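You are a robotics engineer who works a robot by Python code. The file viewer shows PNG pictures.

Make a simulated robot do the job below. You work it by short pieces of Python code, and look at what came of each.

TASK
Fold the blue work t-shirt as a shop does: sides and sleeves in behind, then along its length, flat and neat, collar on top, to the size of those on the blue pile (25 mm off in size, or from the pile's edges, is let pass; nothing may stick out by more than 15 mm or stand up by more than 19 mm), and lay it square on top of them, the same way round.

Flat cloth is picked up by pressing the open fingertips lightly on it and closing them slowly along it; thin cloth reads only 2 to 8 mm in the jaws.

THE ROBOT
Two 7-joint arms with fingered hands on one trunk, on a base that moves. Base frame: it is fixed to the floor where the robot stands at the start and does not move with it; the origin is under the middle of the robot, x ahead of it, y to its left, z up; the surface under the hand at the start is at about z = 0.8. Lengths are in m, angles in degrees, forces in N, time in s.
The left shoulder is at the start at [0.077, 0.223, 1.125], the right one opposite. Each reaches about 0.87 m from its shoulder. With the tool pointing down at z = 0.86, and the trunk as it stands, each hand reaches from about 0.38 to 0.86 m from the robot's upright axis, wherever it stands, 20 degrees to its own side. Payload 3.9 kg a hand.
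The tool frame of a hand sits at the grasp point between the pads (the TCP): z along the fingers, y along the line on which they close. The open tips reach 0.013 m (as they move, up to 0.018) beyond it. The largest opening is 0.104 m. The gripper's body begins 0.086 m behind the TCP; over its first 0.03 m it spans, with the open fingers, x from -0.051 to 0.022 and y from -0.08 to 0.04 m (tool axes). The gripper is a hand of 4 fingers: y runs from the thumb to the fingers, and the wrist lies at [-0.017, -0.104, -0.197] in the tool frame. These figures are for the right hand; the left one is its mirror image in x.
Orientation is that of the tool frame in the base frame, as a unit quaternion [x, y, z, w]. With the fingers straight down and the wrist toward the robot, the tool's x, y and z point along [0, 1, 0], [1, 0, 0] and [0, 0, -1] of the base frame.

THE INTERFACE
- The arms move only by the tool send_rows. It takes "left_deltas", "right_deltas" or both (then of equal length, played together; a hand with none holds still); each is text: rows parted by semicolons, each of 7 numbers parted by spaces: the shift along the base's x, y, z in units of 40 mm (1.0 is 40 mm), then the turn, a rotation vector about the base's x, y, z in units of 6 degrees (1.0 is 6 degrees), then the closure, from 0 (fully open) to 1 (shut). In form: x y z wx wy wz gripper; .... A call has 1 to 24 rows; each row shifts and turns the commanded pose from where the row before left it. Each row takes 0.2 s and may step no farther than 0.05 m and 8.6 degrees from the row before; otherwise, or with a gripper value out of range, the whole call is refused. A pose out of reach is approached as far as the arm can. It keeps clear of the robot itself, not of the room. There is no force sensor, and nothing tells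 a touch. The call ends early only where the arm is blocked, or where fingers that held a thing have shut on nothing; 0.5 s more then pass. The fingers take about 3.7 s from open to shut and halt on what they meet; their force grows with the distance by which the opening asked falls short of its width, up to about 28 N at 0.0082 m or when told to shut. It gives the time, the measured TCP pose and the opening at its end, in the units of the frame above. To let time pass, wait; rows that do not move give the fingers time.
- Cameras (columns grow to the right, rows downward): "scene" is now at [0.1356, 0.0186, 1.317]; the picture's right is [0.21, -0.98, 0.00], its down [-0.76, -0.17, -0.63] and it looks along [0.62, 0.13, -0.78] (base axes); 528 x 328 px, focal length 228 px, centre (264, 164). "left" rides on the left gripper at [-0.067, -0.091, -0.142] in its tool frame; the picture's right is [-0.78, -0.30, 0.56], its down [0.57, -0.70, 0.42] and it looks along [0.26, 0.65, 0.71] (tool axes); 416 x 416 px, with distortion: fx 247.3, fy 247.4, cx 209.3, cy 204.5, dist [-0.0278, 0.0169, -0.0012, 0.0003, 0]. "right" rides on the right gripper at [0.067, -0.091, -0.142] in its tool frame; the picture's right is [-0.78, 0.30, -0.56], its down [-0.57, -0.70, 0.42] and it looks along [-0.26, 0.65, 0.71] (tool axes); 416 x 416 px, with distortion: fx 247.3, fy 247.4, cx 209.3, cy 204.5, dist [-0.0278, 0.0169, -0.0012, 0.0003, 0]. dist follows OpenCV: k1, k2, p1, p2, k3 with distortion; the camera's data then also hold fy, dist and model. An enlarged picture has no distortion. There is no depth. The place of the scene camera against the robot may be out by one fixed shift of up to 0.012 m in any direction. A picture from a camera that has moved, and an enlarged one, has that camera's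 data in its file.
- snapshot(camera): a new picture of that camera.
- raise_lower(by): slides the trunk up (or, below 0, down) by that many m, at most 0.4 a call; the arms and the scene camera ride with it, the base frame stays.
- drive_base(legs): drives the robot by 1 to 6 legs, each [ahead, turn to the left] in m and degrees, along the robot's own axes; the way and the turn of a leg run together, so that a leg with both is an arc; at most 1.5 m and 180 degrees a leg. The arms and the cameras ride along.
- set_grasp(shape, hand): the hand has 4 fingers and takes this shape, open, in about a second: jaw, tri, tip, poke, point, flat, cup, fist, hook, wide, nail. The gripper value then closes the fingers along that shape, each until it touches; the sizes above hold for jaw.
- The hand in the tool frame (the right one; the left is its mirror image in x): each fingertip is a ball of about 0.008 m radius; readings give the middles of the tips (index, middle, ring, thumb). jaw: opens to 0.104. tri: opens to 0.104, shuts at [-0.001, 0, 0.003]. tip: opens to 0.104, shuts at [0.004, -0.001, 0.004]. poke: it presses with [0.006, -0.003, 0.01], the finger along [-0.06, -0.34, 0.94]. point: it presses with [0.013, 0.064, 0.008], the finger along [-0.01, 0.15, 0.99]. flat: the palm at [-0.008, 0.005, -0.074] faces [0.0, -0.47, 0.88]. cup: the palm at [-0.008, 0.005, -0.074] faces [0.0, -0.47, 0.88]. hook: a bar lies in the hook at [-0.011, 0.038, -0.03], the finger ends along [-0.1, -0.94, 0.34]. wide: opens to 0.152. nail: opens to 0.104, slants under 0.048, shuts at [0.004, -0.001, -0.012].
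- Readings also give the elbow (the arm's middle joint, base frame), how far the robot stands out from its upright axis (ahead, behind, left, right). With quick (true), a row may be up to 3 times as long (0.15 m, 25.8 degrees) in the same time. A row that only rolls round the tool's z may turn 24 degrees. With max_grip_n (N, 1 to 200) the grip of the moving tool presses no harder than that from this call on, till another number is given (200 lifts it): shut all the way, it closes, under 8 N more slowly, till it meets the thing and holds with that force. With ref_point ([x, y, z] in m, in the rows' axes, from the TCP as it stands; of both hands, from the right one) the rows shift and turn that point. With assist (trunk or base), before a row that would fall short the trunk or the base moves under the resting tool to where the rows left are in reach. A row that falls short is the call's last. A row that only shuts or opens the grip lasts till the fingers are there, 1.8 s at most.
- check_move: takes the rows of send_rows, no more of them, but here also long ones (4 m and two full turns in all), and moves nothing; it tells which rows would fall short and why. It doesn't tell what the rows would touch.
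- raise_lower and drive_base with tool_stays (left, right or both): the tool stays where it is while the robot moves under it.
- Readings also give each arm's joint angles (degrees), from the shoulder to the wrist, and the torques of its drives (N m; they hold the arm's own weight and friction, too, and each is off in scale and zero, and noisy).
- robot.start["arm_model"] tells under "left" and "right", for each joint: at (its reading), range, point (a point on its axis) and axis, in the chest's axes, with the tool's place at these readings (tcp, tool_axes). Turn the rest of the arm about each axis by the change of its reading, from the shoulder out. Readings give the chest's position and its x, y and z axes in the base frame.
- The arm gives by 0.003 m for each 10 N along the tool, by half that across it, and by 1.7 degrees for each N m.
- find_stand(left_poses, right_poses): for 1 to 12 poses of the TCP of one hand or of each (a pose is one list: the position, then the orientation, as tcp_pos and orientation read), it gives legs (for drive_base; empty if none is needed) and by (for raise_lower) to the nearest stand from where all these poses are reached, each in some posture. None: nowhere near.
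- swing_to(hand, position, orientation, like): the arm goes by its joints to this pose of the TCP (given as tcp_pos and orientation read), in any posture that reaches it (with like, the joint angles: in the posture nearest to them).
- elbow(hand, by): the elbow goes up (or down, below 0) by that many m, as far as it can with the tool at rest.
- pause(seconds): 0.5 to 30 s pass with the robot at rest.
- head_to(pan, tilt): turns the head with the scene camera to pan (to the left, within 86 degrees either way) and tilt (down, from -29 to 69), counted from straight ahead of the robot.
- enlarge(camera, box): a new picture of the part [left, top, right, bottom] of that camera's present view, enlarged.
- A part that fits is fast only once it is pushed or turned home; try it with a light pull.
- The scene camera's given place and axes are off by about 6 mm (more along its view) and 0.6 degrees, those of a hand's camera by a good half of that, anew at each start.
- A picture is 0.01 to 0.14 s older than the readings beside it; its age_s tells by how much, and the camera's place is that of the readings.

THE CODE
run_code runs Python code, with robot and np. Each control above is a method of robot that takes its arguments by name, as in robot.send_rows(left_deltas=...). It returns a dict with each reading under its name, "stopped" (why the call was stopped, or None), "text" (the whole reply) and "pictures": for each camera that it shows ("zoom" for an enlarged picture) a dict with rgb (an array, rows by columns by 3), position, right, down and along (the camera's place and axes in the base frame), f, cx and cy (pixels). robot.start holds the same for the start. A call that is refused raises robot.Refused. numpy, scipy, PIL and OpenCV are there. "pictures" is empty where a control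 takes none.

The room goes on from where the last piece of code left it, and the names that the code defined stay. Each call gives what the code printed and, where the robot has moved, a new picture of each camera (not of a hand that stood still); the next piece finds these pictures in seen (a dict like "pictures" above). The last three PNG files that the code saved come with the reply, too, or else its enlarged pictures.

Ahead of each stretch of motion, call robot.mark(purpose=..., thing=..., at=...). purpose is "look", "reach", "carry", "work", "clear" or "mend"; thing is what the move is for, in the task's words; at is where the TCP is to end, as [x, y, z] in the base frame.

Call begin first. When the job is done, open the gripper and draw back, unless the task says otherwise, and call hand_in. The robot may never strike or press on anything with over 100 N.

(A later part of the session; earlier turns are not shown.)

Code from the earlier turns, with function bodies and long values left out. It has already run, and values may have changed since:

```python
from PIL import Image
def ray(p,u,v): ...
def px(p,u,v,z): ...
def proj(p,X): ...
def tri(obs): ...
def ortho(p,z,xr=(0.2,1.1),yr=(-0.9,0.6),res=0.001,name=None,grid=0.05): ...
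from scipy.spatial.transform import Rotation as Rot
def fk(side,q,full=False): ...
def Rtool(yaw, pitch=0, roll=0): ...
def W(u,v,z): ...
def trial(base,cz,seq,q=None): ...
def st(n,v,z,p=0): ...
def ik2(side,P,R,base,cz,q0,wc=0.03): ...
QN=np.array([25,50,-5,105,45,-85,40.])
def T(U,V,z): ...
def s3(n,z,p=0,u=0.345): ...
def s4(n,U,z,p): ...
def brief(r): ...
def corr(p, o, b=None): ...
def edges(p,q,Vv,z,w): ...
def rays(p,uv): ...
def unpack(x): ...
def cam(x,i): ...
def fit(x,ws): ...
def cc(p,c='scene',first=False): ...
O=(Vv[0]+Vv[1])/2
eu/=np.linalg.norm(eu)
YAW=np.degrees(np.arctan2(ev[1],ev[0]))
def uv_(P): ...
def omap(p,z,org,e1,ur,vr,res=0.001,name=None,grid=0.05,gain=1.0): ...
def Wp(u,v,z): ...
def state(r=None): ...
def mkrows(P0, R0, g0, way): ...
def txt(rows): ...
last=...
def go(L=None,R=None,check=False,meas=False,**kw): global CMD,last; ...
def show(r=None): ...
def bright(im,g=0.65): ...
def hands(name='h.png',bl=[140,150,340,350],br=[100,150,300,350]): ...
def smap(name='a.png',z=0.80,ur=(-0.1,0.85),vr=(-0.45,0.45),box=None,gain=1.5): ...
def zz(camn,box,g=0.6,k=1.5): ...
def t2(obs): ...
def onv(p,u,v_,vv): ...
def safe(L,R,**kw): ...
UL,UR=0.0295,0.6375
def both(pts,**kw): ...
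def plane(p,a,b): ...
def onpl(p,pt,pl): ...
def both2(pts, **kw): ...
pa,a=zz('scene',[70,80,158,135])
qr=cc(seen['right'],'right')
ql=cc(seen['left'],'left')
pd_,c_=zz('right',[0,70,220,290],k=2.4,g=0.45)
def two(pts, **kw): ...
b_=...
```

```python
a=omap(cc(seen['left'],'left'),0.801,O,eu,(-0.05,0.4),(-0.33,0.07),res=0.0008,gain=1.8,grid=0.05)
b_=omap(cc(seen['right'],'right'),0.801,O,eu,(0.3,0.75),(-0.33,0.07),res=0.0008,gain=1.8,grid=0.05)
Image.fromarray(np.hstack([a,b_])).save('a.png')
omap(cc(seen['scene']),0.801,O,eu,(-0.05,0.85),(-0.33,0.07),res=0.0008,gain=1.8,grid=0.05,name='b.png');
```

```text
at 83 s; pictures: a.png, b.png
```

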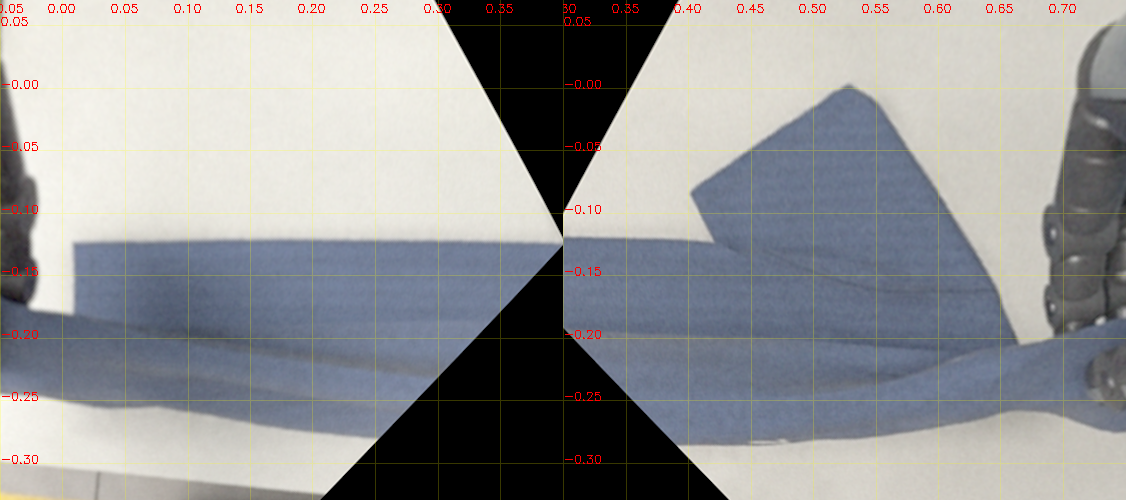

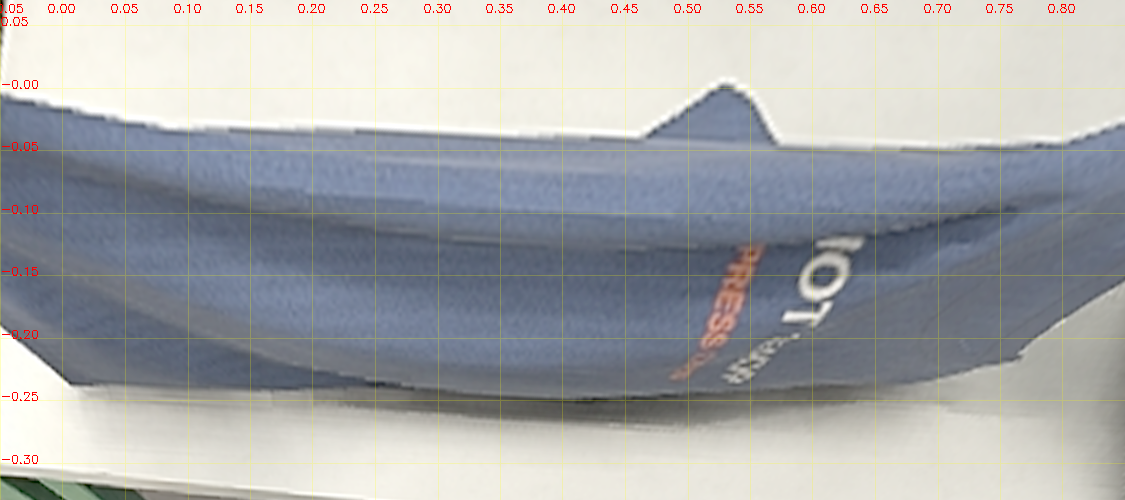

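```python
if two([(-0.205,1.018,-0.21,1.018,-30,0.008,8,1,3),(-0.145,0.975,-0.147,0.975,-38,0.0085,9,1,4),(-0.075,0.915,-0.075,0.915,-45,0.009,10,1,5)]):
    pb,b_=zz('scene',[100,80,440,290],k=2.2);Image.fromarray(b_).save('a.png')
    hands(bl=[0,0,416,416],br=[0,0,416,416]);
```

```text
left uv [ 0.0215 -0.0757] z 0.9112 err [-0.3 -1.2  0.2] [ 0.  -0.1  0.3] w 0.0068 q [60.7, 55.9, -47.3, 77.4, 80.8, -105.1, 24.2] tq [17.14, 8.48, 8.39, 2.27, -0.96, -0.16, -0.01]
   tips [[-0.0084, 0.013, 0.0038], [0.0105, 0.0119, 0.003], [0.0299, 0.0071, 0.001], [-0.0012, -0.002, -0.0005]] tip z [0.8993 0.9007 0.9055 0.913 ]
right uv [ 0.6461 -0.0751] z 0.9133 err [-0.2  0.3 -1.7] [-0.5 -0.   0.2] w 0.0064 q [71.2, 47.4, -56.4, 57.7, 80.2, -102.3, 8.1] tq [20.81, 8.17, 8.25, 0.78, -1.03, -0.21, 0.03]
   tips [[0.0082, 0.013, 0.0043], [-0.0111, 0.0136, 0.0041], [-0.03, 0.0072, 0.0016], [0.0013, -0.0039, -0.0002]] tip z [0.901  0.9008 0.9073 0.9162]
t 86.6 chest [0.0527, -0.0694, 1.1241] [0.0552, -0.0681, 19.7]
at 87 s; pictures: scene, right, left, a.png, h.png
```

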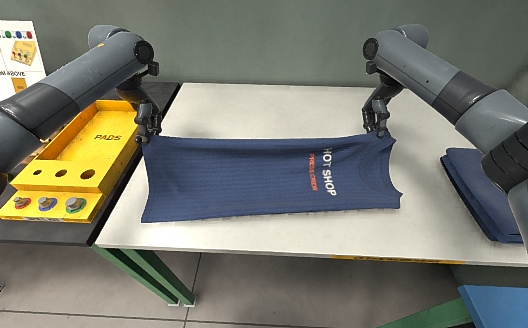

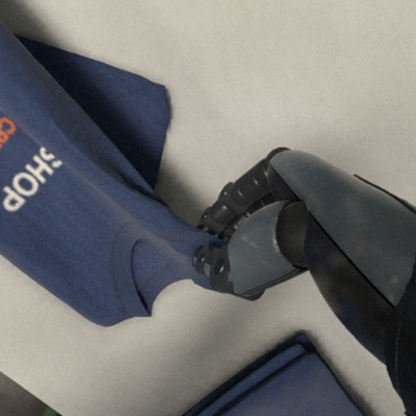

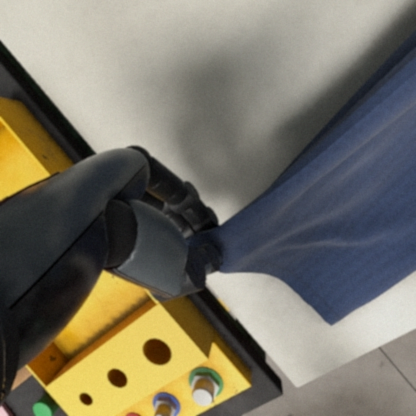

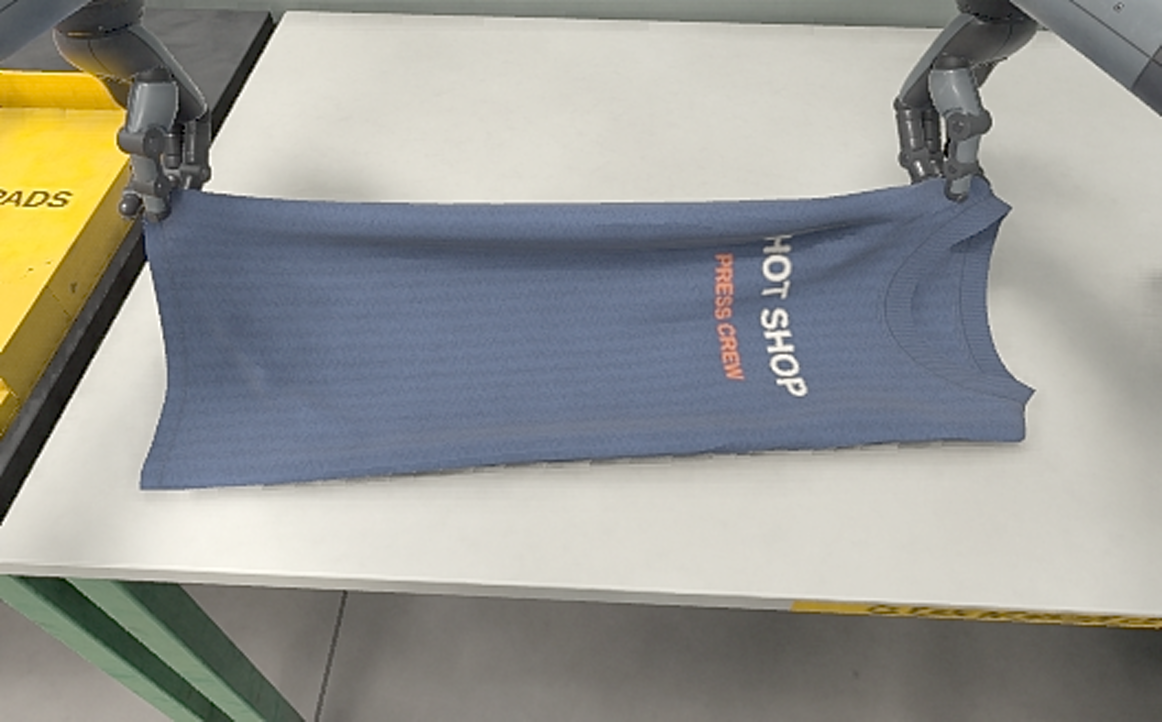

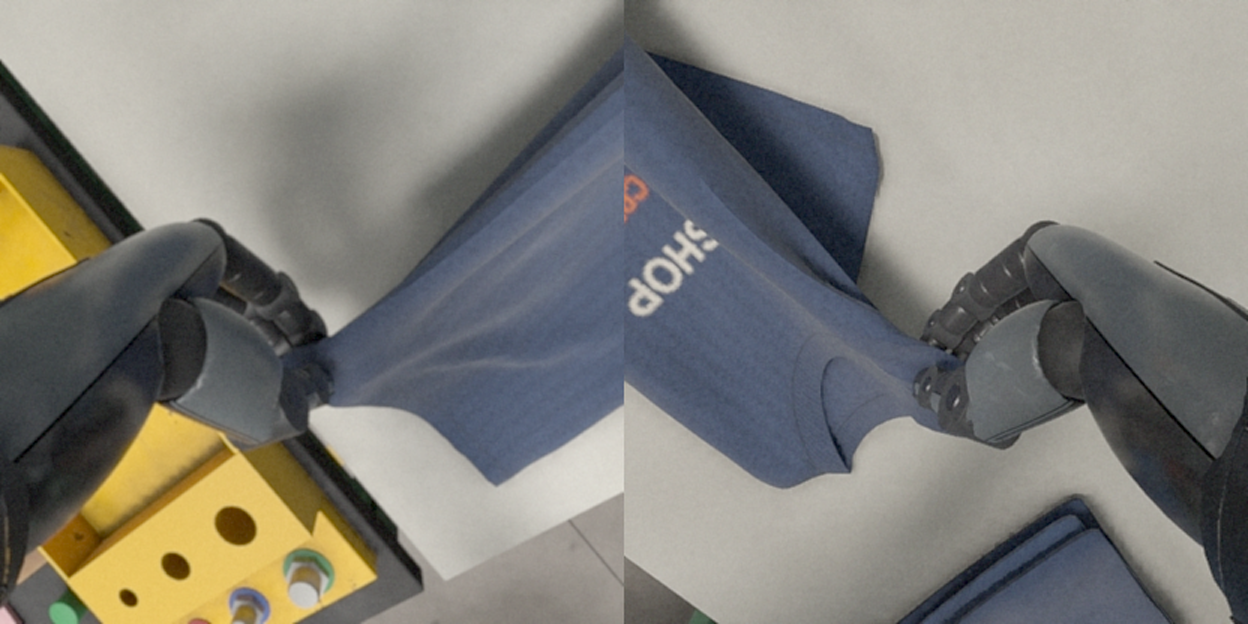

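```python
def s3(n,z,p=0,u=0.346): return (n,Wp(u,0.022,z),Wp(u,-0.197,z),Rtool(YAW-90,p))
h0=np.radians(19.7)
for fw in (0,0.07):
  for h,cz in ((19.7,1.124),(8,1.124),(0,1.124),(0,1.05)):
    base=(0.053+fw*np.cos(h0),-0.0694+fw*np.sin(h0),h)
    print(np.round(base,3),cz);trial(base,cz,[s3('g3',.815),s3('up3',1.0,0),s3('up3',1.2,0)],{'left':QN.copy(),'right':QN.copy()})
base=(0.053+0.07*np.cos(h0),-0.0694+0.07*np.sin(h0),19.7)
trial(base,1.124,[('dn2',Wp(0.021,0.015,0.83),Wp(0.646,0.015,0.835),Rtool(YAW,-45)),('out',Wp(0.01,0.045,0.86),Wp(0.66,0.045,0.865),Rtool(YAW,-35))],{'left':np.array(last['left_joint angles']),'right':np.array(last['right_joint angles'])});
```

```text
[ 0.053 -0.069 19.7  ] 1.124
g3 | l e=1,0 [ 78   7 -44  21  91 -71 -69] | r e=9,5 [  78   27  -85  100   76 -113  170]
up3 | l e=0,0 [ 87  21 -48  41  99 -81 -51] | r e=0,0 [ 134   31 -111  104  124  -93  164]
up3 | l e=16,5 [109  17 -34  21  91 -94 -51] | r e=0,0 [ 149   33 -110   86  134 -112  146]
[ 0.053 -0.069  8.   ] 1.124
g3 | l e=0,0 [ 55  32 -35  63  82 -73 -51] | r e=0,0 [  88   11  -92   89   80 -108  170]
up3 | l e=0,0 [ 74  46 -46  68 101 -79 -40] | r e=0,0 [ 133   17 -105   92  122  -95  158]
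up3 | l e=0,0 [104  39 -51  37 109 -96 -44] | r e=0,0 [ 148   20 -104   73  131 -112  139]
[ 0.053 -0.069  0.   ] 1.124
g3 | l e=0,0 [ 44  44 -30  75  84 -72 -46] | r e=0,0 [ 105   -2 -102   80   95  -95  165]
up3 | l e=0,0 [ 65  60 -41  79 103 -78 -36] | r e=0,0 [ 134    7 -101   83  120  -96  153]
up3 | l e=0,0 [ 97  58 -54  56 115 -93 -37] | r e=0,0 [ 148   10 -100   63  129 -113  134]
[ 0.053 -0.069  0.   ] 1.05
g3 | l e=0,0 [ 50  50 -32  79  89 -76 -41] | r e=0,0 [ 118    2 -102   84  107  -93  162]
up3 | l e=0,0 [ 76  62 -45  75 108 -83 -35] | r e=0,0 [ 140   10  -99   79  124 -101  147]
up3 | l e=0,0 [ 112   40  -40   21   94 -107  -47] | r e=3,1 [ 164   -7 -138   39  162 -113  108]
[ 0.119 -0.046 19.7  ] 1.124
g3 | l e=0,0 [ 57  26 -45  73  81 -71 -44] | r e=24,13 [  75   32  -84  112   78 -113  170]
up3 | l e=0,0 [ 77  38 -51  78 101 -76 -33] | r e=0,0 [ 143   32 -111  116  132  -88  170]
up3 | l e=0,0 [103  34 -51  54 113 -91 -35] | r e=0,0 [ 155   40 -106   99  140 -112  155]
[ 0.119 -0.046  8.   ] 1.124
g3 | l e=0,0 [ 44  42 -38  88  81 -70 -38] | r e=15,8 [  82   15  -87  101   78 -113  170]
up3 | l e=0,0 [ 66  57 -44  93 102 -75 -28] | r e=0,0 [ 139   21 -102  107  128  -91  166]
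up3 | l e=0,0 [ 96  57 -52  73 117 -88 -27] | r e=0,0 [ 153   28  -99   89  137 -111  149]
[ 0.119 -0.046  0.   ] 1.124
g3 | l e=0,0 [ 34  52 -30  97  82 -68 -35] | r e=8,4 [  85    5  -88   95   77 -113  170]
up3 | l e=0,0 [ 56  69 -36 101 103 -74 -26] | r e=0,0 [139  14 -98 100 125 -93 163]
up3 | l e=0,0 [ 90  70 -49  83 118 -88 -24] | r e=0,0 [ 153   20  -95   82  135 -112  145]
[ 0.119 -0.046  0.   ] 1.05
g3 | l e=0,0 [ 39  58 -29 100  89 -72 -30] | r e=0,0 [ 130    5 -104  100  117  -85  170]
up3 | l e=0,0 [ 67  71 -38  97 109 -79 -24] | r e=0,0 [145  18 -96  96 130 -99 156]
up3 | l e=0,0 [104  66 -55  68 121 -95 -26] | r e=0,0 [ 168   13 -113   66  148 -113  125]
dn2 | l e=0,0 [ 71  56 -76  66  95 -85  28] | r e=0,0 [ 75  39 -75  39  92 -89  10]
out | l e=0,0 [ 74  61 -78  71  93 -78  29] | r e=0,0 [ 77  46 -75  47  92 -82  12]
at 87 s; pictures: none, as the robot has not moved
```

```python
r=robot.drive_base(legs=[[0.065,0]],tool_stays='both');last=r;print(r['stopped']);show()
pb,b_=zz('scene',[80,90,460,320],k=2.2);Image.fromarray(b_).save('a.png')
```

```text
None
left uv [ 0.0229 -0.0757] z 0.9111 err [ 0.3 -2.5  0.1] [-0.1 -0.1  0. ] w 0.0068 q [50.7, 66.6, -41.7, 97.7, 85.5, -104.7, 32.3] tq [15.21, 7.97, 8.82, 1.32, -0.94, -0.2, -0.1]
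   tips [[-0.0084, 0.013, 0.0038], [0.0105, 0.0119, 0.003], [0.0299, 0.0071, 0.001], [-0.0012, -0.002, -0.0005]] tip z [0.8993 0.9006 0.9053 0.9129]
right uv [ 0.6473 -0.077 ] z 0.9138 err [-1.5 -1.5 -1.2] [-0.3 -0.2  0.1] w 0.006 q [61.8, 61.8, -52.5, 84.8, 85.4, -102.6, 19.5] tq [17.89, 7.81, 10.48, -0.05, -0.98, -0.3, 0.02]
   tips [[0.0082, 0.013, 0.0043], [-0.0111, 0.0136, 0.0041], [-0.0298, 0.0055, 0.0013], [0.0013, -0.0039, -0.0002]] tip z [0.9015 0.9013 0.9092 0.9167]
t 89.7 chest [0.1131, -0.0478, 1.124] [0.1148, -0.052, 19.5]
at 90 s; pictures: scene, a.png
```

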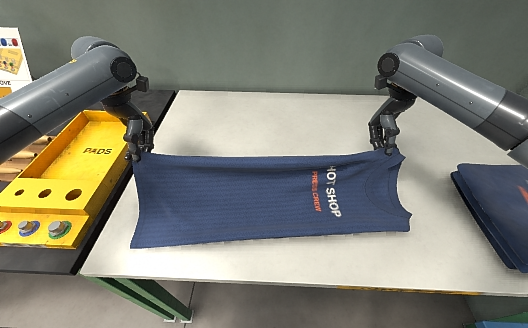

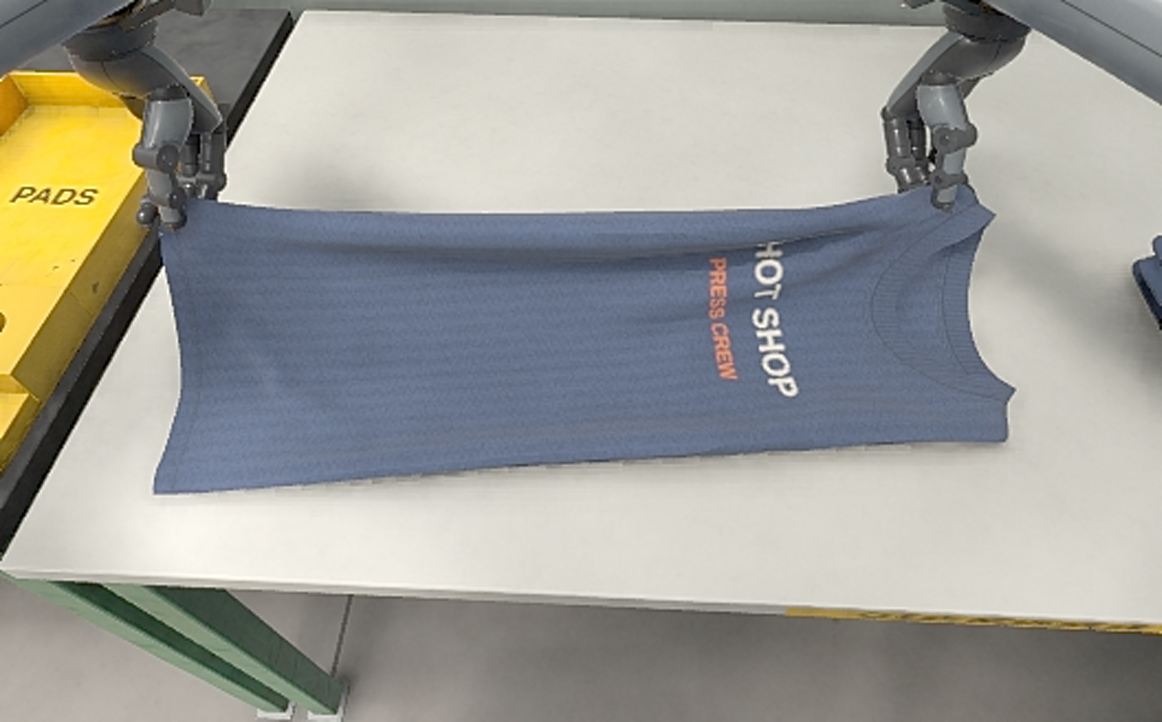

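```python
CMD=state();CMD['right']=(CMD['right'][0]+[0,0,0.001],CMD['right'][1])
if two([(-0.038,0.872,-0.038,0.872,-47,0.0075,9,1,4),(-0.008,0.838,-0.008,0.838,-50,0.0065,7,1,4)]):
    p=smap(box=[90,100,450,320],vr=(-0.35,0.2),z=0.803)
    hands(bl=[0,0,416,416],br=[0,0,416,416]);
```

```text
left uv [ 0.0229 -0.0078] z 0.8336 err [ 0.2  0.2 -0.4] [ 0.1 -0.1  0. ] w 0.0068 q [58.6, 48.5, -51.2, 65.3, 77.4, -101.3, 21.3] tq [17.85, 8.23, 7.37, 2.56, -0.92, -0.09, 0.0]
   tips [[-0.0084, 0.013, 0.0038], [0.0105, 0.0119, 0.003], [0.0299, 0.0071, 0.001], [-0.0012, -0.002, -0.0005]] tip z [0.8212 0.8226 0.8276 0.8354]
right uv [ 0.6436 -0.0074] z 0.8368 err [ 0.4  0.6 -1.2] [-0.1 -0.1  0.1] w 0.0056 q [71.4, 34.8, -61.3, 37.0, 78.7, -97.5, 3.0] tq [22.21, 7.35, 5.05, 0.35, -1.02, -0.19, 0.02]
   tips [[0.0082, 0.013, 0.0043], [-0.0111, 0.0136, 0.0041], [-0.0298, 0.0055, 0.0013], [0.0013, -0.0039, -0.0002]] tip z [0.8241 0.8238 0.8318 0.8399]
t 92.3 chest [0.1136, -0.0474, 1.124] [0.1148, -0.052, 19.5]
at 93 s; pictures: scene, right, left, a.png, h.png
```

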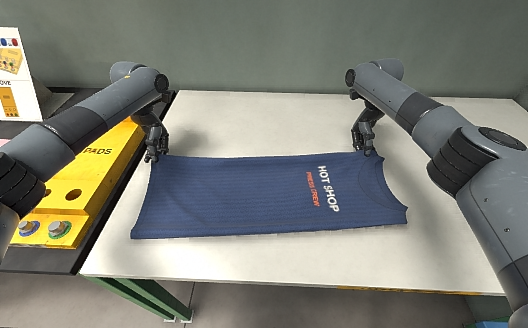

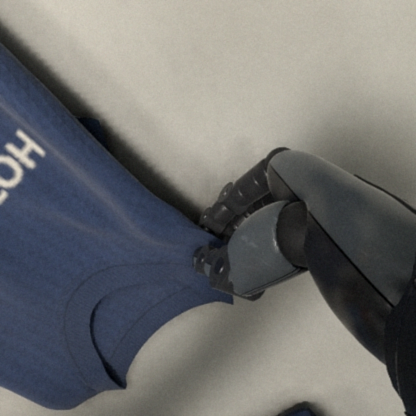

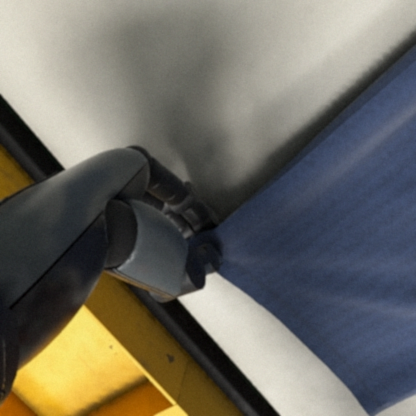

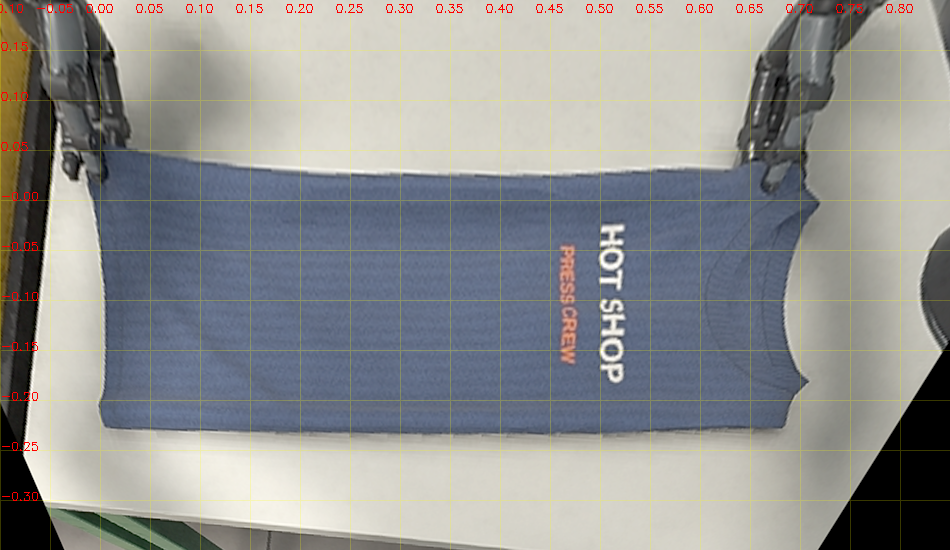

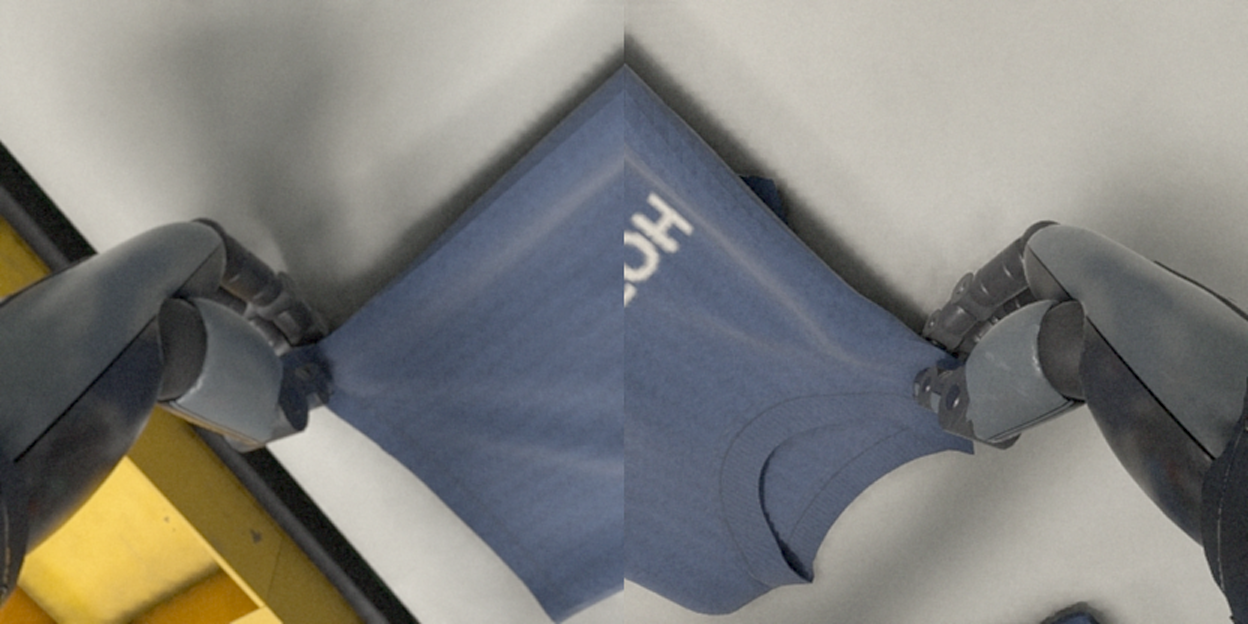

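```python
if two([(0.012,0.834,0.012,0.834,-45,0.0065,6,1,3),(0.032,0.829,0.034,0.829,-38,0.006,4,1,4)]):
    p=smap(box=[90,100,450,320],vr=(-0.35,0.2),z=0.803)
    hands(bl=[0,0,416,416],br=[0,0,416,416]);
```

```text
left uv [0.0233 0.0326] z 0.8246 err [ 0.5  0.4 -0.4] [0.2 0.1 0.1] w 0.0068 q [57.1, 49.2, -49.7, 66.4, 72.4, -90.8, 23.6] tq [18.26, 7.82, 7.19, 2.65, -0.93, 0.06, 0.0]
   tips [[-0.0084, 0.013, 0.0038], [0.0105, 0.0119, 0.003], [0.0299, 0.0071, 0.001], [0.0007, -0.0022, -0.0007]] tip z [0.8136 0.8149 0.8195 0.8265]
right uv [0.6439 0.0344] z 0.8277 err [ 0.5 -0.2 -1.3] [0.1 0.1 0.2] w 0.0056 q [70.4, 35.9, -58.8, 38.3, 76.4, -86.6, 5.6] tq [22.18, 7.51, 5.92, 1.06, -0.94, 0.09, 0.07]
   tips [[0.0082, 0.013, 0.0043], [-0.0111, 0.0136, 0.0041], [-0.0298, 0.0055, 0.0013], [0.0013, -0.0039, -0.0002]] tip z [0.8163 0.8161 0.8232 0.8303]
t 94.6 chest [0.1135, -0.0477, 1.124] [0.1148, -0.052, 19.5]
at 95 s; pictures: scene, right, left, a.png, h.png
```

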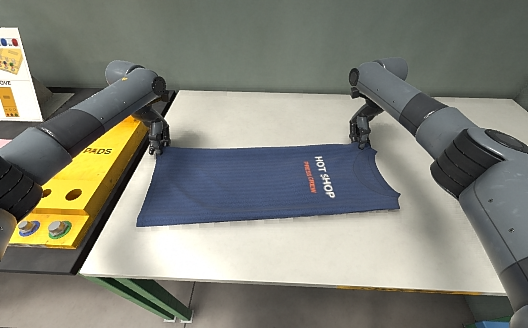

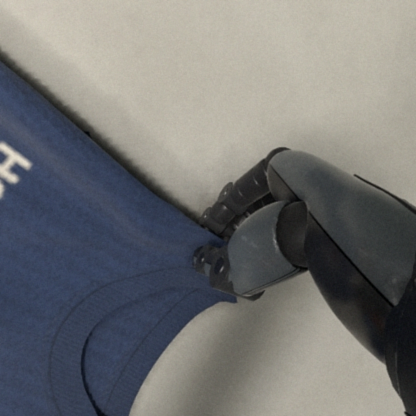

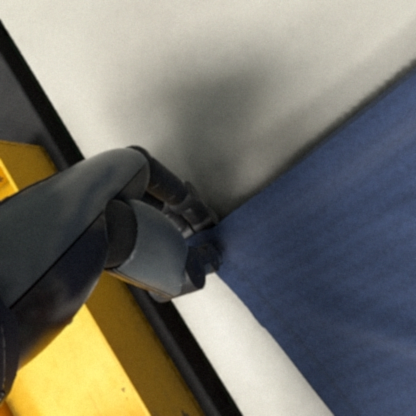

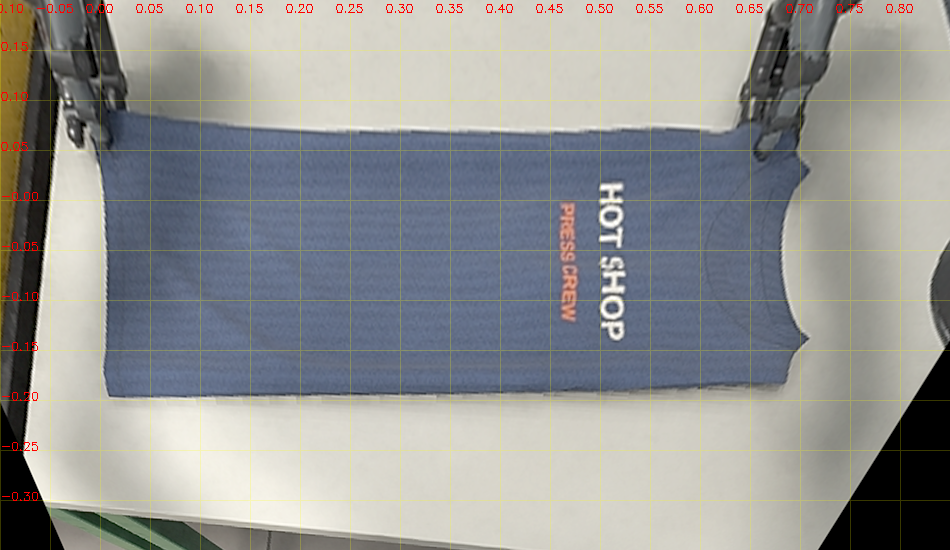

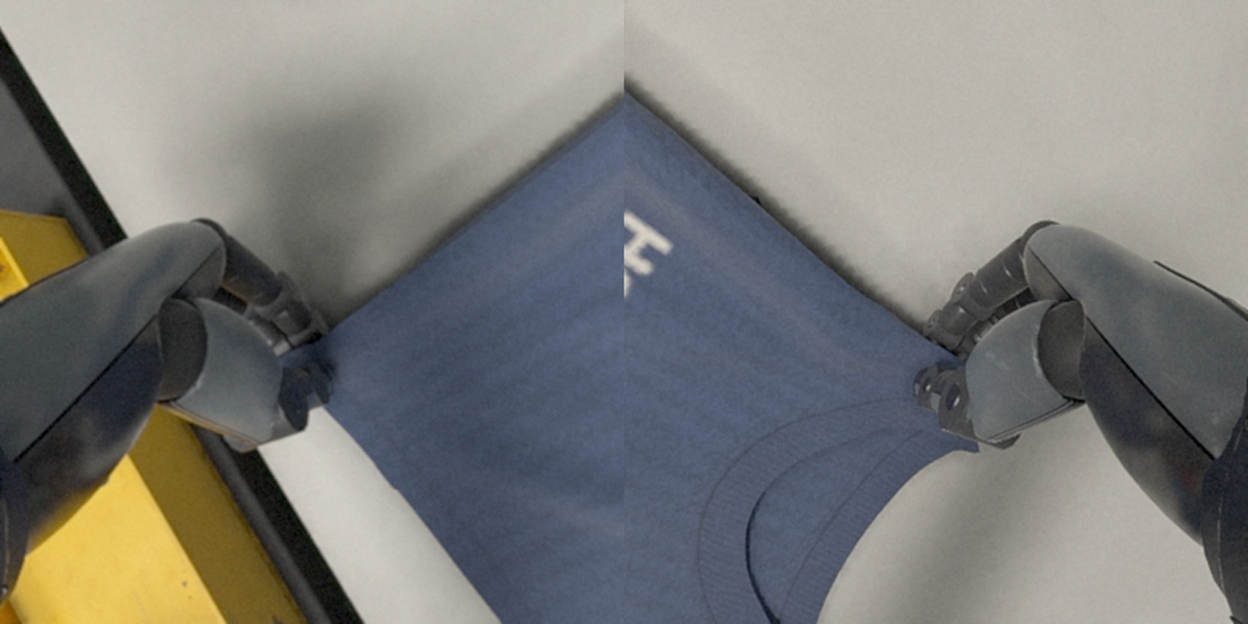

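```python
robot.mark(purpose='mend',thing='the blue work t-shirt: widen the fold to the size of the pile',at=[float(v) for v in Wp(UR,-0.185,1.062)])
if two([(-0.005,0.865,-0.003,0.865,-38,0.0075,7,1,3),(-0.09,0.955,-0.085,0.955,-35,0.008,8,1,5),(-0.165,1.028,-0.158,1.028,-30,0.008,8,1,5),(-0.188,1.06,-0.18,1.064,-28,0.008,8,1,3)]):
    pb,b_=zz('scene',[20,80,520,328],k=2.2);Image.fromarray(b_).save('b.png')
    S_={k:robot.snapshot(camera=k)['pictures'][k] for k in ('left','right')}
    a=omap(cc(S_['left'],'left'),0.801,O,eu,(-0.05,0.4),(-0.28,0.12),res=0.0008,gain=1.8,grid=0.05)
    b_=omap(cc(S_['right'],'right'),0.801,O,eu,(0.3,0.75),(-0.28,0.12),res=0.0008,gain=1.8,grid=0.05)
    Image.fromarray(np.hstack([a,b_])).save('a.png')
    omap(cc(pb),0.801,O,eu,(-0.05,0.85),(-0.28,0.12),res=0.0008,gain=1.8,grid=0.05,name='c.png');
```

```text
left uv [ 0.022  -0.1887] z 1.0561 err [-0.4 -0.8  0.1] [-0.2 -0.  -0. ] w 0.0068 q [31.6, 109.7, -8.6, 130.4, 114.2, -87.2, 40.2] tq [7.94, 7.92, 7.36, -4.07, -1.13, -0.03, -0.07]
   tips [[-0.0084, 0.013, 0.0038], [0.0105, 0.0119, 0.003], [0.0299, 0.0071, 0.001], [-0.0006, -0.0014, -0.0013]] tip z [1.0467 1.0478 1.0518 1.0579]
right uv [ 0.6456 -0.1809] z 1.0627 err [-0.8 -0.5 -1.3] [-0.3 -0.   0.2] w 0.0056 q [54.8, 96.4, -31.4, 119.7, 105.6, -95.1, 29.8] tq [11.5, 7.69, 10.07, -3.52, -1.09, -0.07, 0.11]
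   tips [[0.0076, 0.0135, 0.0049], [-0.0111, 0.0136, 0.0041], [-0.0298, 0.0055, 0.0013], [0.0013, -0.0039, -0.0002]] tip z [1.052  1.0527 1.0591 1.0647]
t 98.2 chest [0.1131, -0.048, 1.1237] [0.1148, -0.052, 19.5]
at 99 s; pictures: scene, right, left, b.png, a.png, c.png
```

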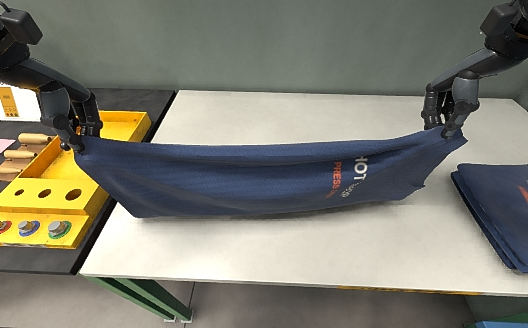

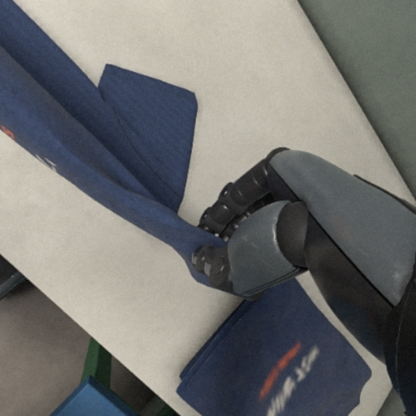

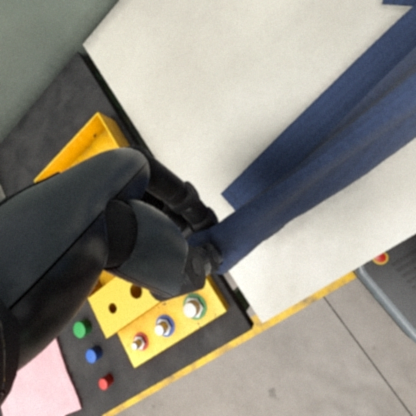

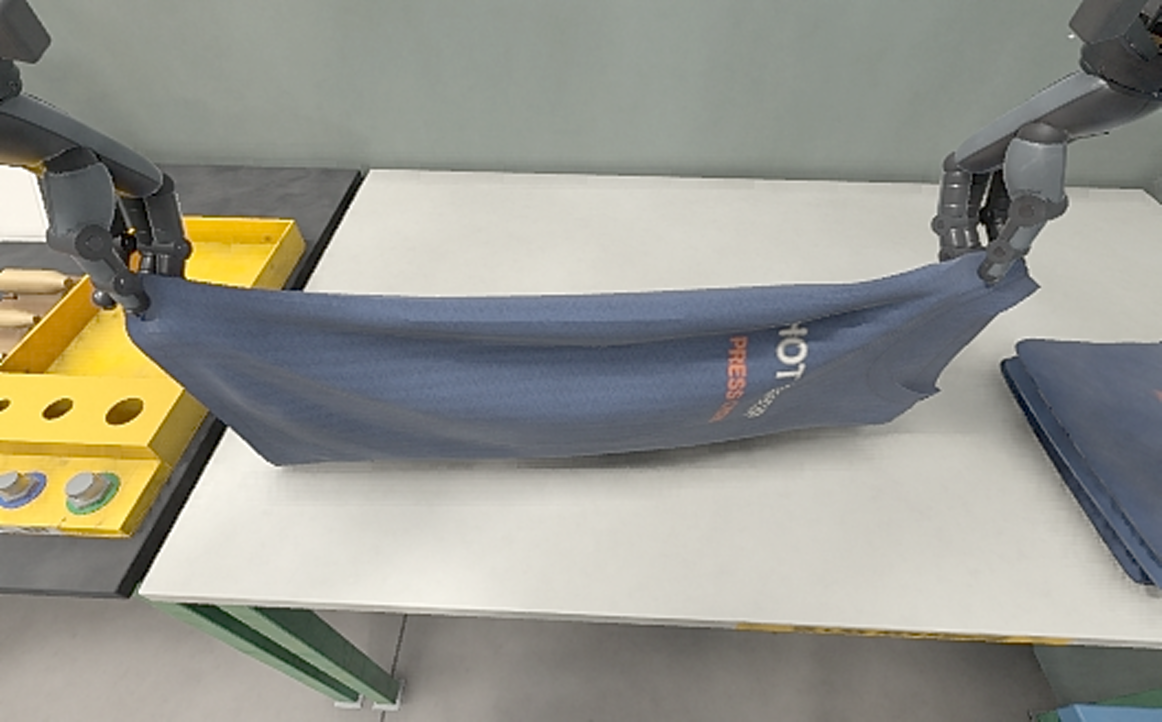

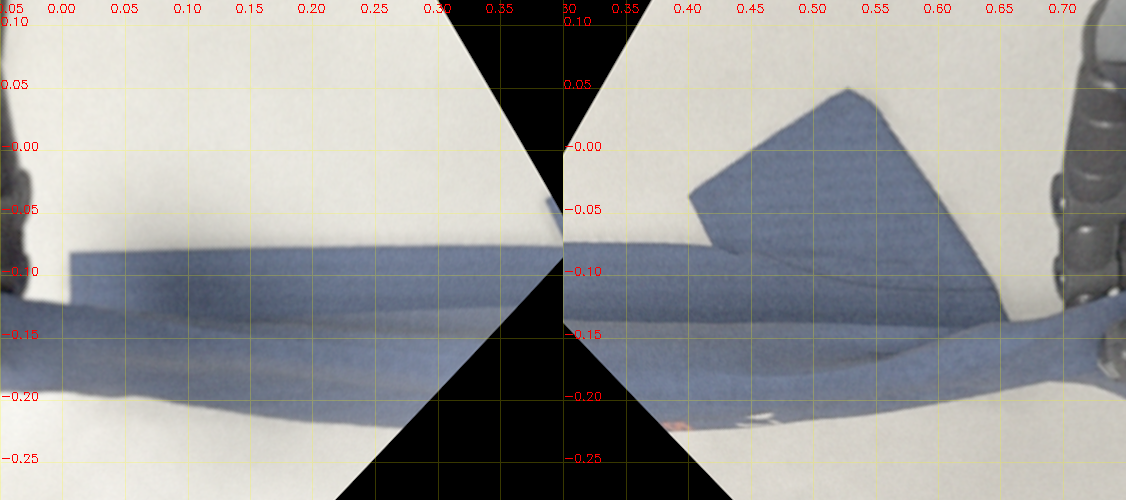

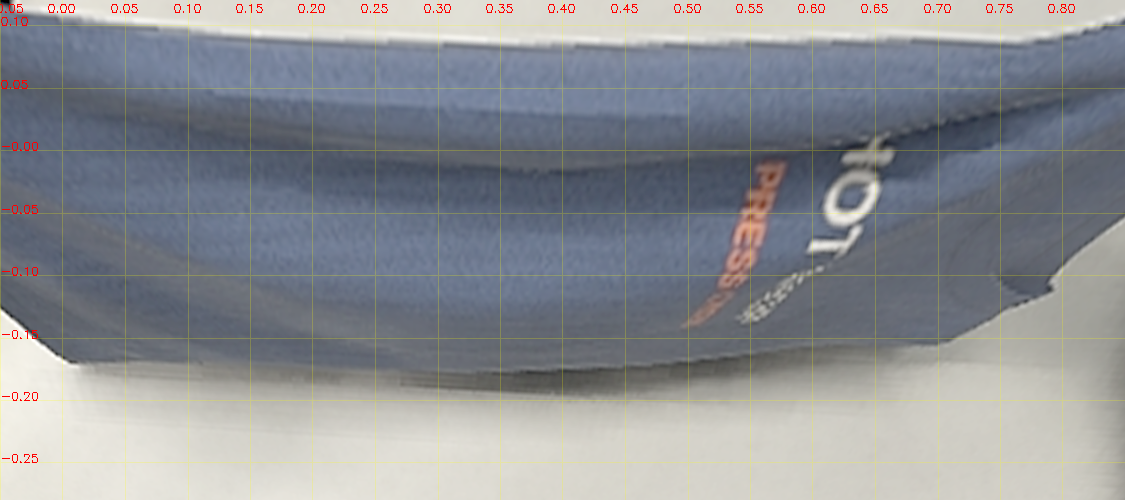

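```python
robot.mark(purpose='work',thing='the blue work t-shirt: fold the far side and sleeve in behind',at=[float(v) for v in Wp(UR,0.076,0.83)])
if two([(-0.138,1.042,-0.132,1.044,-32,0.008,8,1,3),(-0.072,0.993,-0.068,0.995,-39,0.0085,9,1,4),(0.002,0.925,0.005,0.925,-44,0.009,10,1,5),(0.044,0.872,0.047,0.872,-38,0.008,9,1,4),(0.076,0.829,0.08,0.829,-27,0.0065,5,1,5)]):
    p=smap(box=[90,90,450,310],vr=(-0.3,0.25),z=0.803)
    hands(bl=[0,0,416,416],br=[0,0,416,416]);
```

```text
left uv [0.023  0.0764] z 0.8243 err [ 0.4  0.2 -0.7] [-0.2 -0.1  0.1] w 0.0068 q [58.4, 50.1, -52.3, 65.6, 70.6, -79.0, 22.6] tq [18.84, 8.12, 7.83, 2.62, -0.95, 0.3, -0.03]
   tips [[-0.0084, 0.013, 0.0038], [0.0105, 0.0119, 0.003], [0.0299, 0.0071, 0.001], [0.0005, -0.0011, -0.001]] tip z [0.8151 0.8162 0.8201 0.8257]
right uv [0.6434 0.0792] z 0.8272 err [-1.   0.2 -1.8] [-0.   0.3 -0.1] w 0.0056 q [70.7, 33.0, -54.2, 33.5, 71.5, -76.8, 2.2] tq [22.62, 7.71, 5.61, 1.61, -0.99, 0.14, 0.08]
   tips [[0.0078, 0.0125, 0.0049], [-0.0112, 0.0133, 0.0054], [-0.0298, 0.0055, 0.0013], [0.0013, -0.0039, -0.0002]] tip z [0.8171 0.8163 0.8235 0.8292]
t 103.9 chest [0.1133, -0.0475, 1.1239] [0.1148, -0.052, 19.5]
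at 104 s; pictures: scene, right, left, a.png, h.png
```

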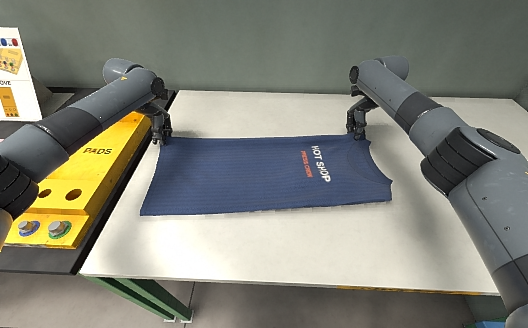

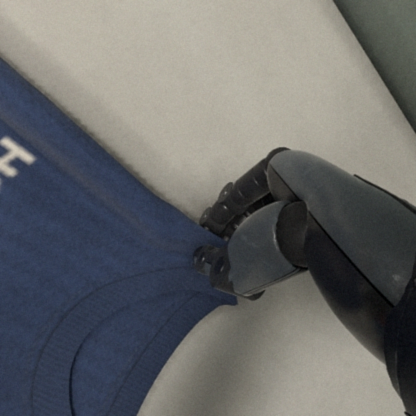

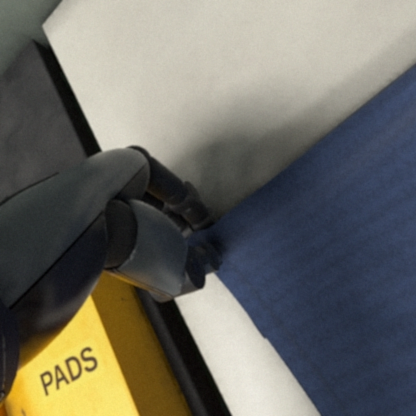

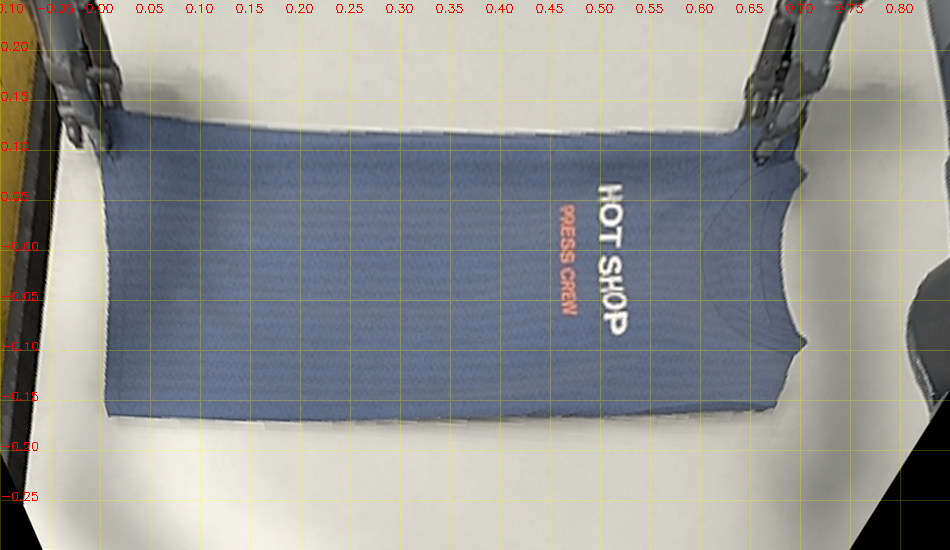

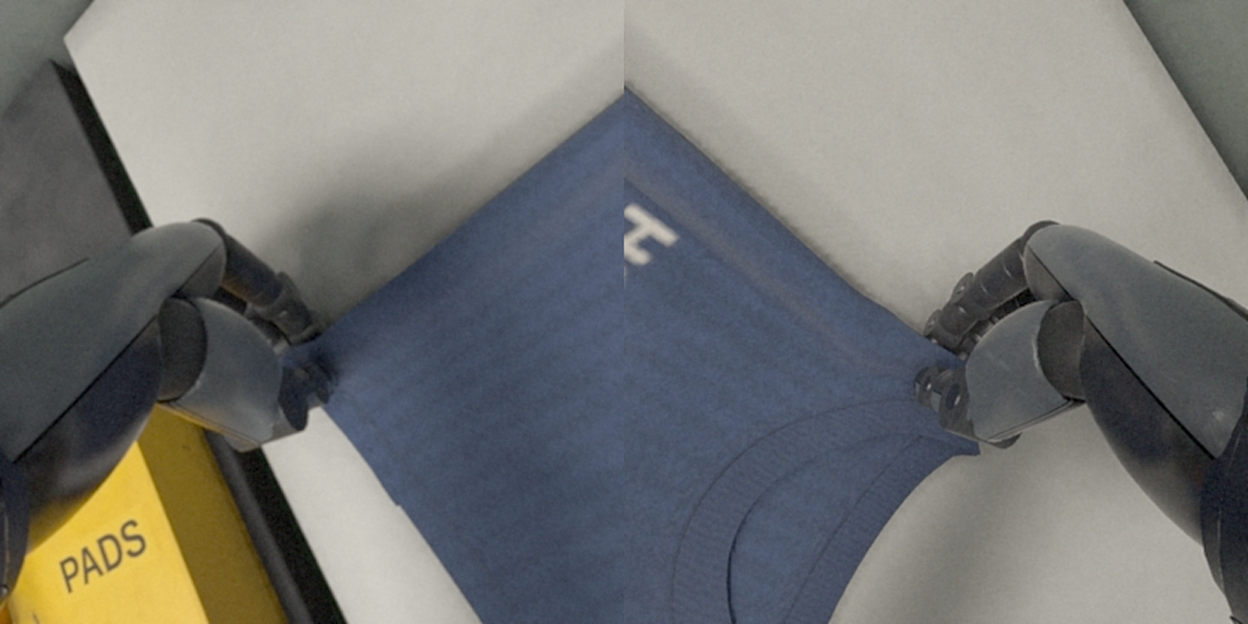

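```python
robot.mark(purpose='clear',thing='the blue work t-shirt: let go of the far fold',at=[float(v) for v in Wp(UR+0.02,0.07,0.89)])
if two([(0.079,0.829,0.083,0.829,-22,0.005,3,0.8,3),(0.087,0.831,0.091,0.831,-14,0.005,1,0.5,5),(0.089,0.85,0.093,0.85,-8,0.012,0,0.4,3),(0.075,0.90,0.075,0.90,0,0.025,0,0.3,3)]):
    p=smap(box=[90,90,450,310],vr=(-0.3,0.25),z=0.803)
    hands(bl=[0,0,416,416],br=[0,0,416,416]);
```

```text
left uv [0.0052 0.0756] z 0.8951 err [ 0.9 -0.4 -0.9] [-0.2 -0.   0.1] w 0.072 q [42.2, 69.6, -42.6, 99.2, 53.7, -61.9, 44.5] tq [14.48, 9.12, 9.91, 2.48, -1.08, 0.63, -0.02]
   tips [[-0.0115, 0.0445, 0.0043], [0.0106, 0.0428, 0.0036], [0.0336, 0.0439, 0.0008], [-0.0001, -0.0448, 0.0036]] tip z [0.8908 0.8914 0.8942 0.8915]
right uv [0.6628 0.0754] z 0.8981 err [ 0.4 -0.1 -1.9] [ 0.   0.3 -0.1] w 0.072 q [49.0, 59.8, -42.2, 85.5, 57.7, -61.5, 28.8] tq [17.5, 9.31, 11.32, 1.98, -0.93, 0.54, 0.12]
   tips [[0.011, 0.044, 0.0034], [-0.0107, 0.0436, 0.004], [-0.0327, 0.0441, 0.0], [-0.0002, -0.0452, 0.0032]] tip z [0.8946 0.8939 0.8979 0.8951]
t 107.4 chest [0.114, -0.0474, 1.124] [0.1148, -0.052, 19.5]
at 107 s; pictures: scene, right, left, a.png, h.png
```

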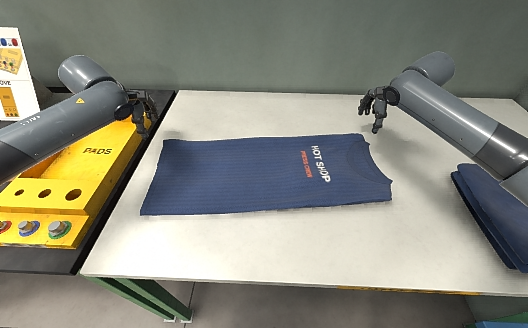

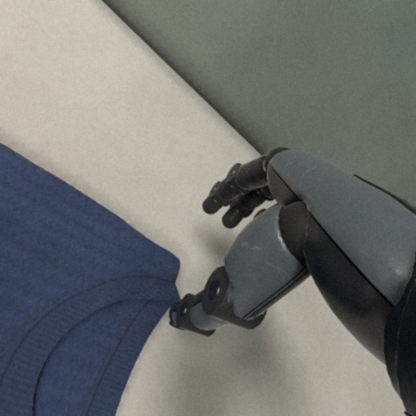

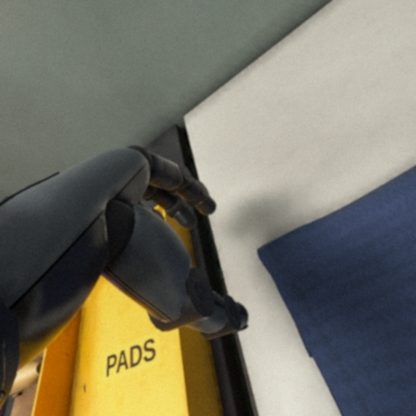

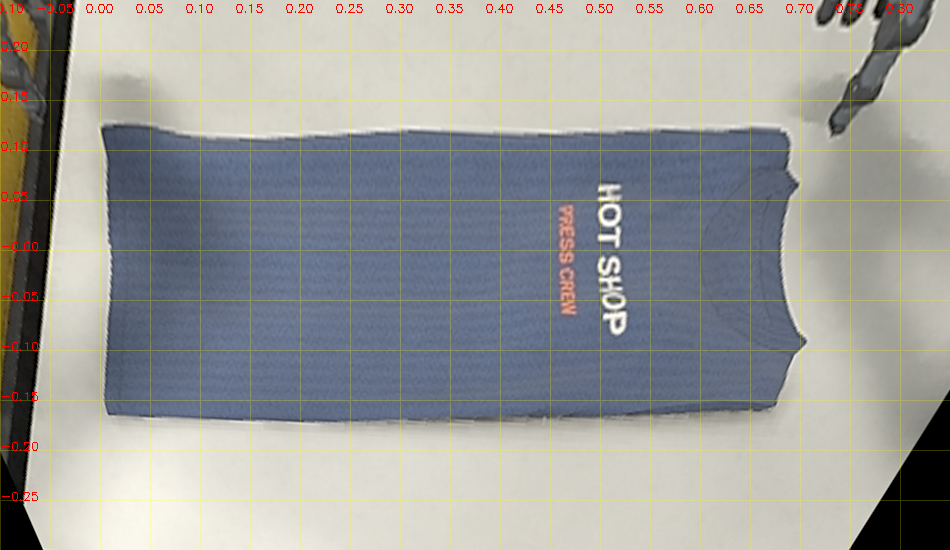

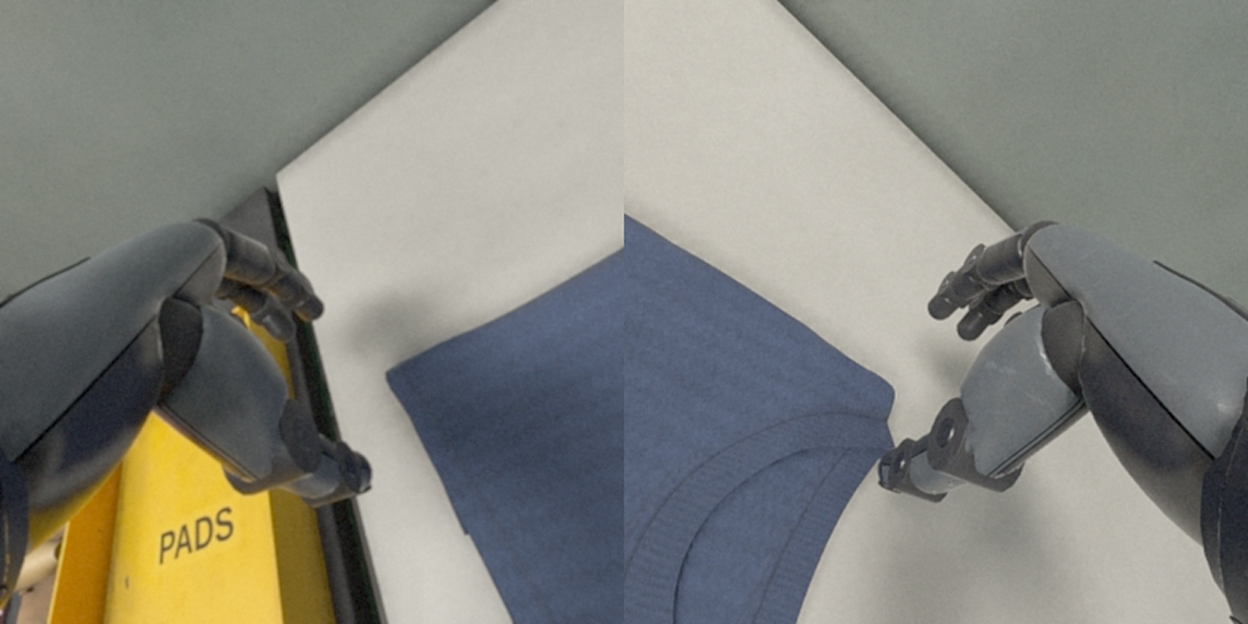

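```python
pa,a=zz('scene',[270,125,410,220],k=2.4,g=0.55);Image.fromarray(a).save('a.png')
pb,b_=zz('scene',[130,130,270,225],k=2.4,g=0.55);Image.fromarray(b_).save('b.png')
a=omap(cc(seen['left'],'left'),0.805,O,eu,(-0.05,0.3),(-0.1,0.2),res=0.0006,gain=1.8,grid=0.05)
b_=omap(cc(seen['right'],'right'),0.805,O,eu,(0.4,0.75),(-0.1,0.2),res=0.0006,gain=1.8,grid=0.05)
Image.fromarray(np.hstack([a,b_])).save('c.png')
```

```text
at 107 s; pictures: a.png, b.png, c.png
```

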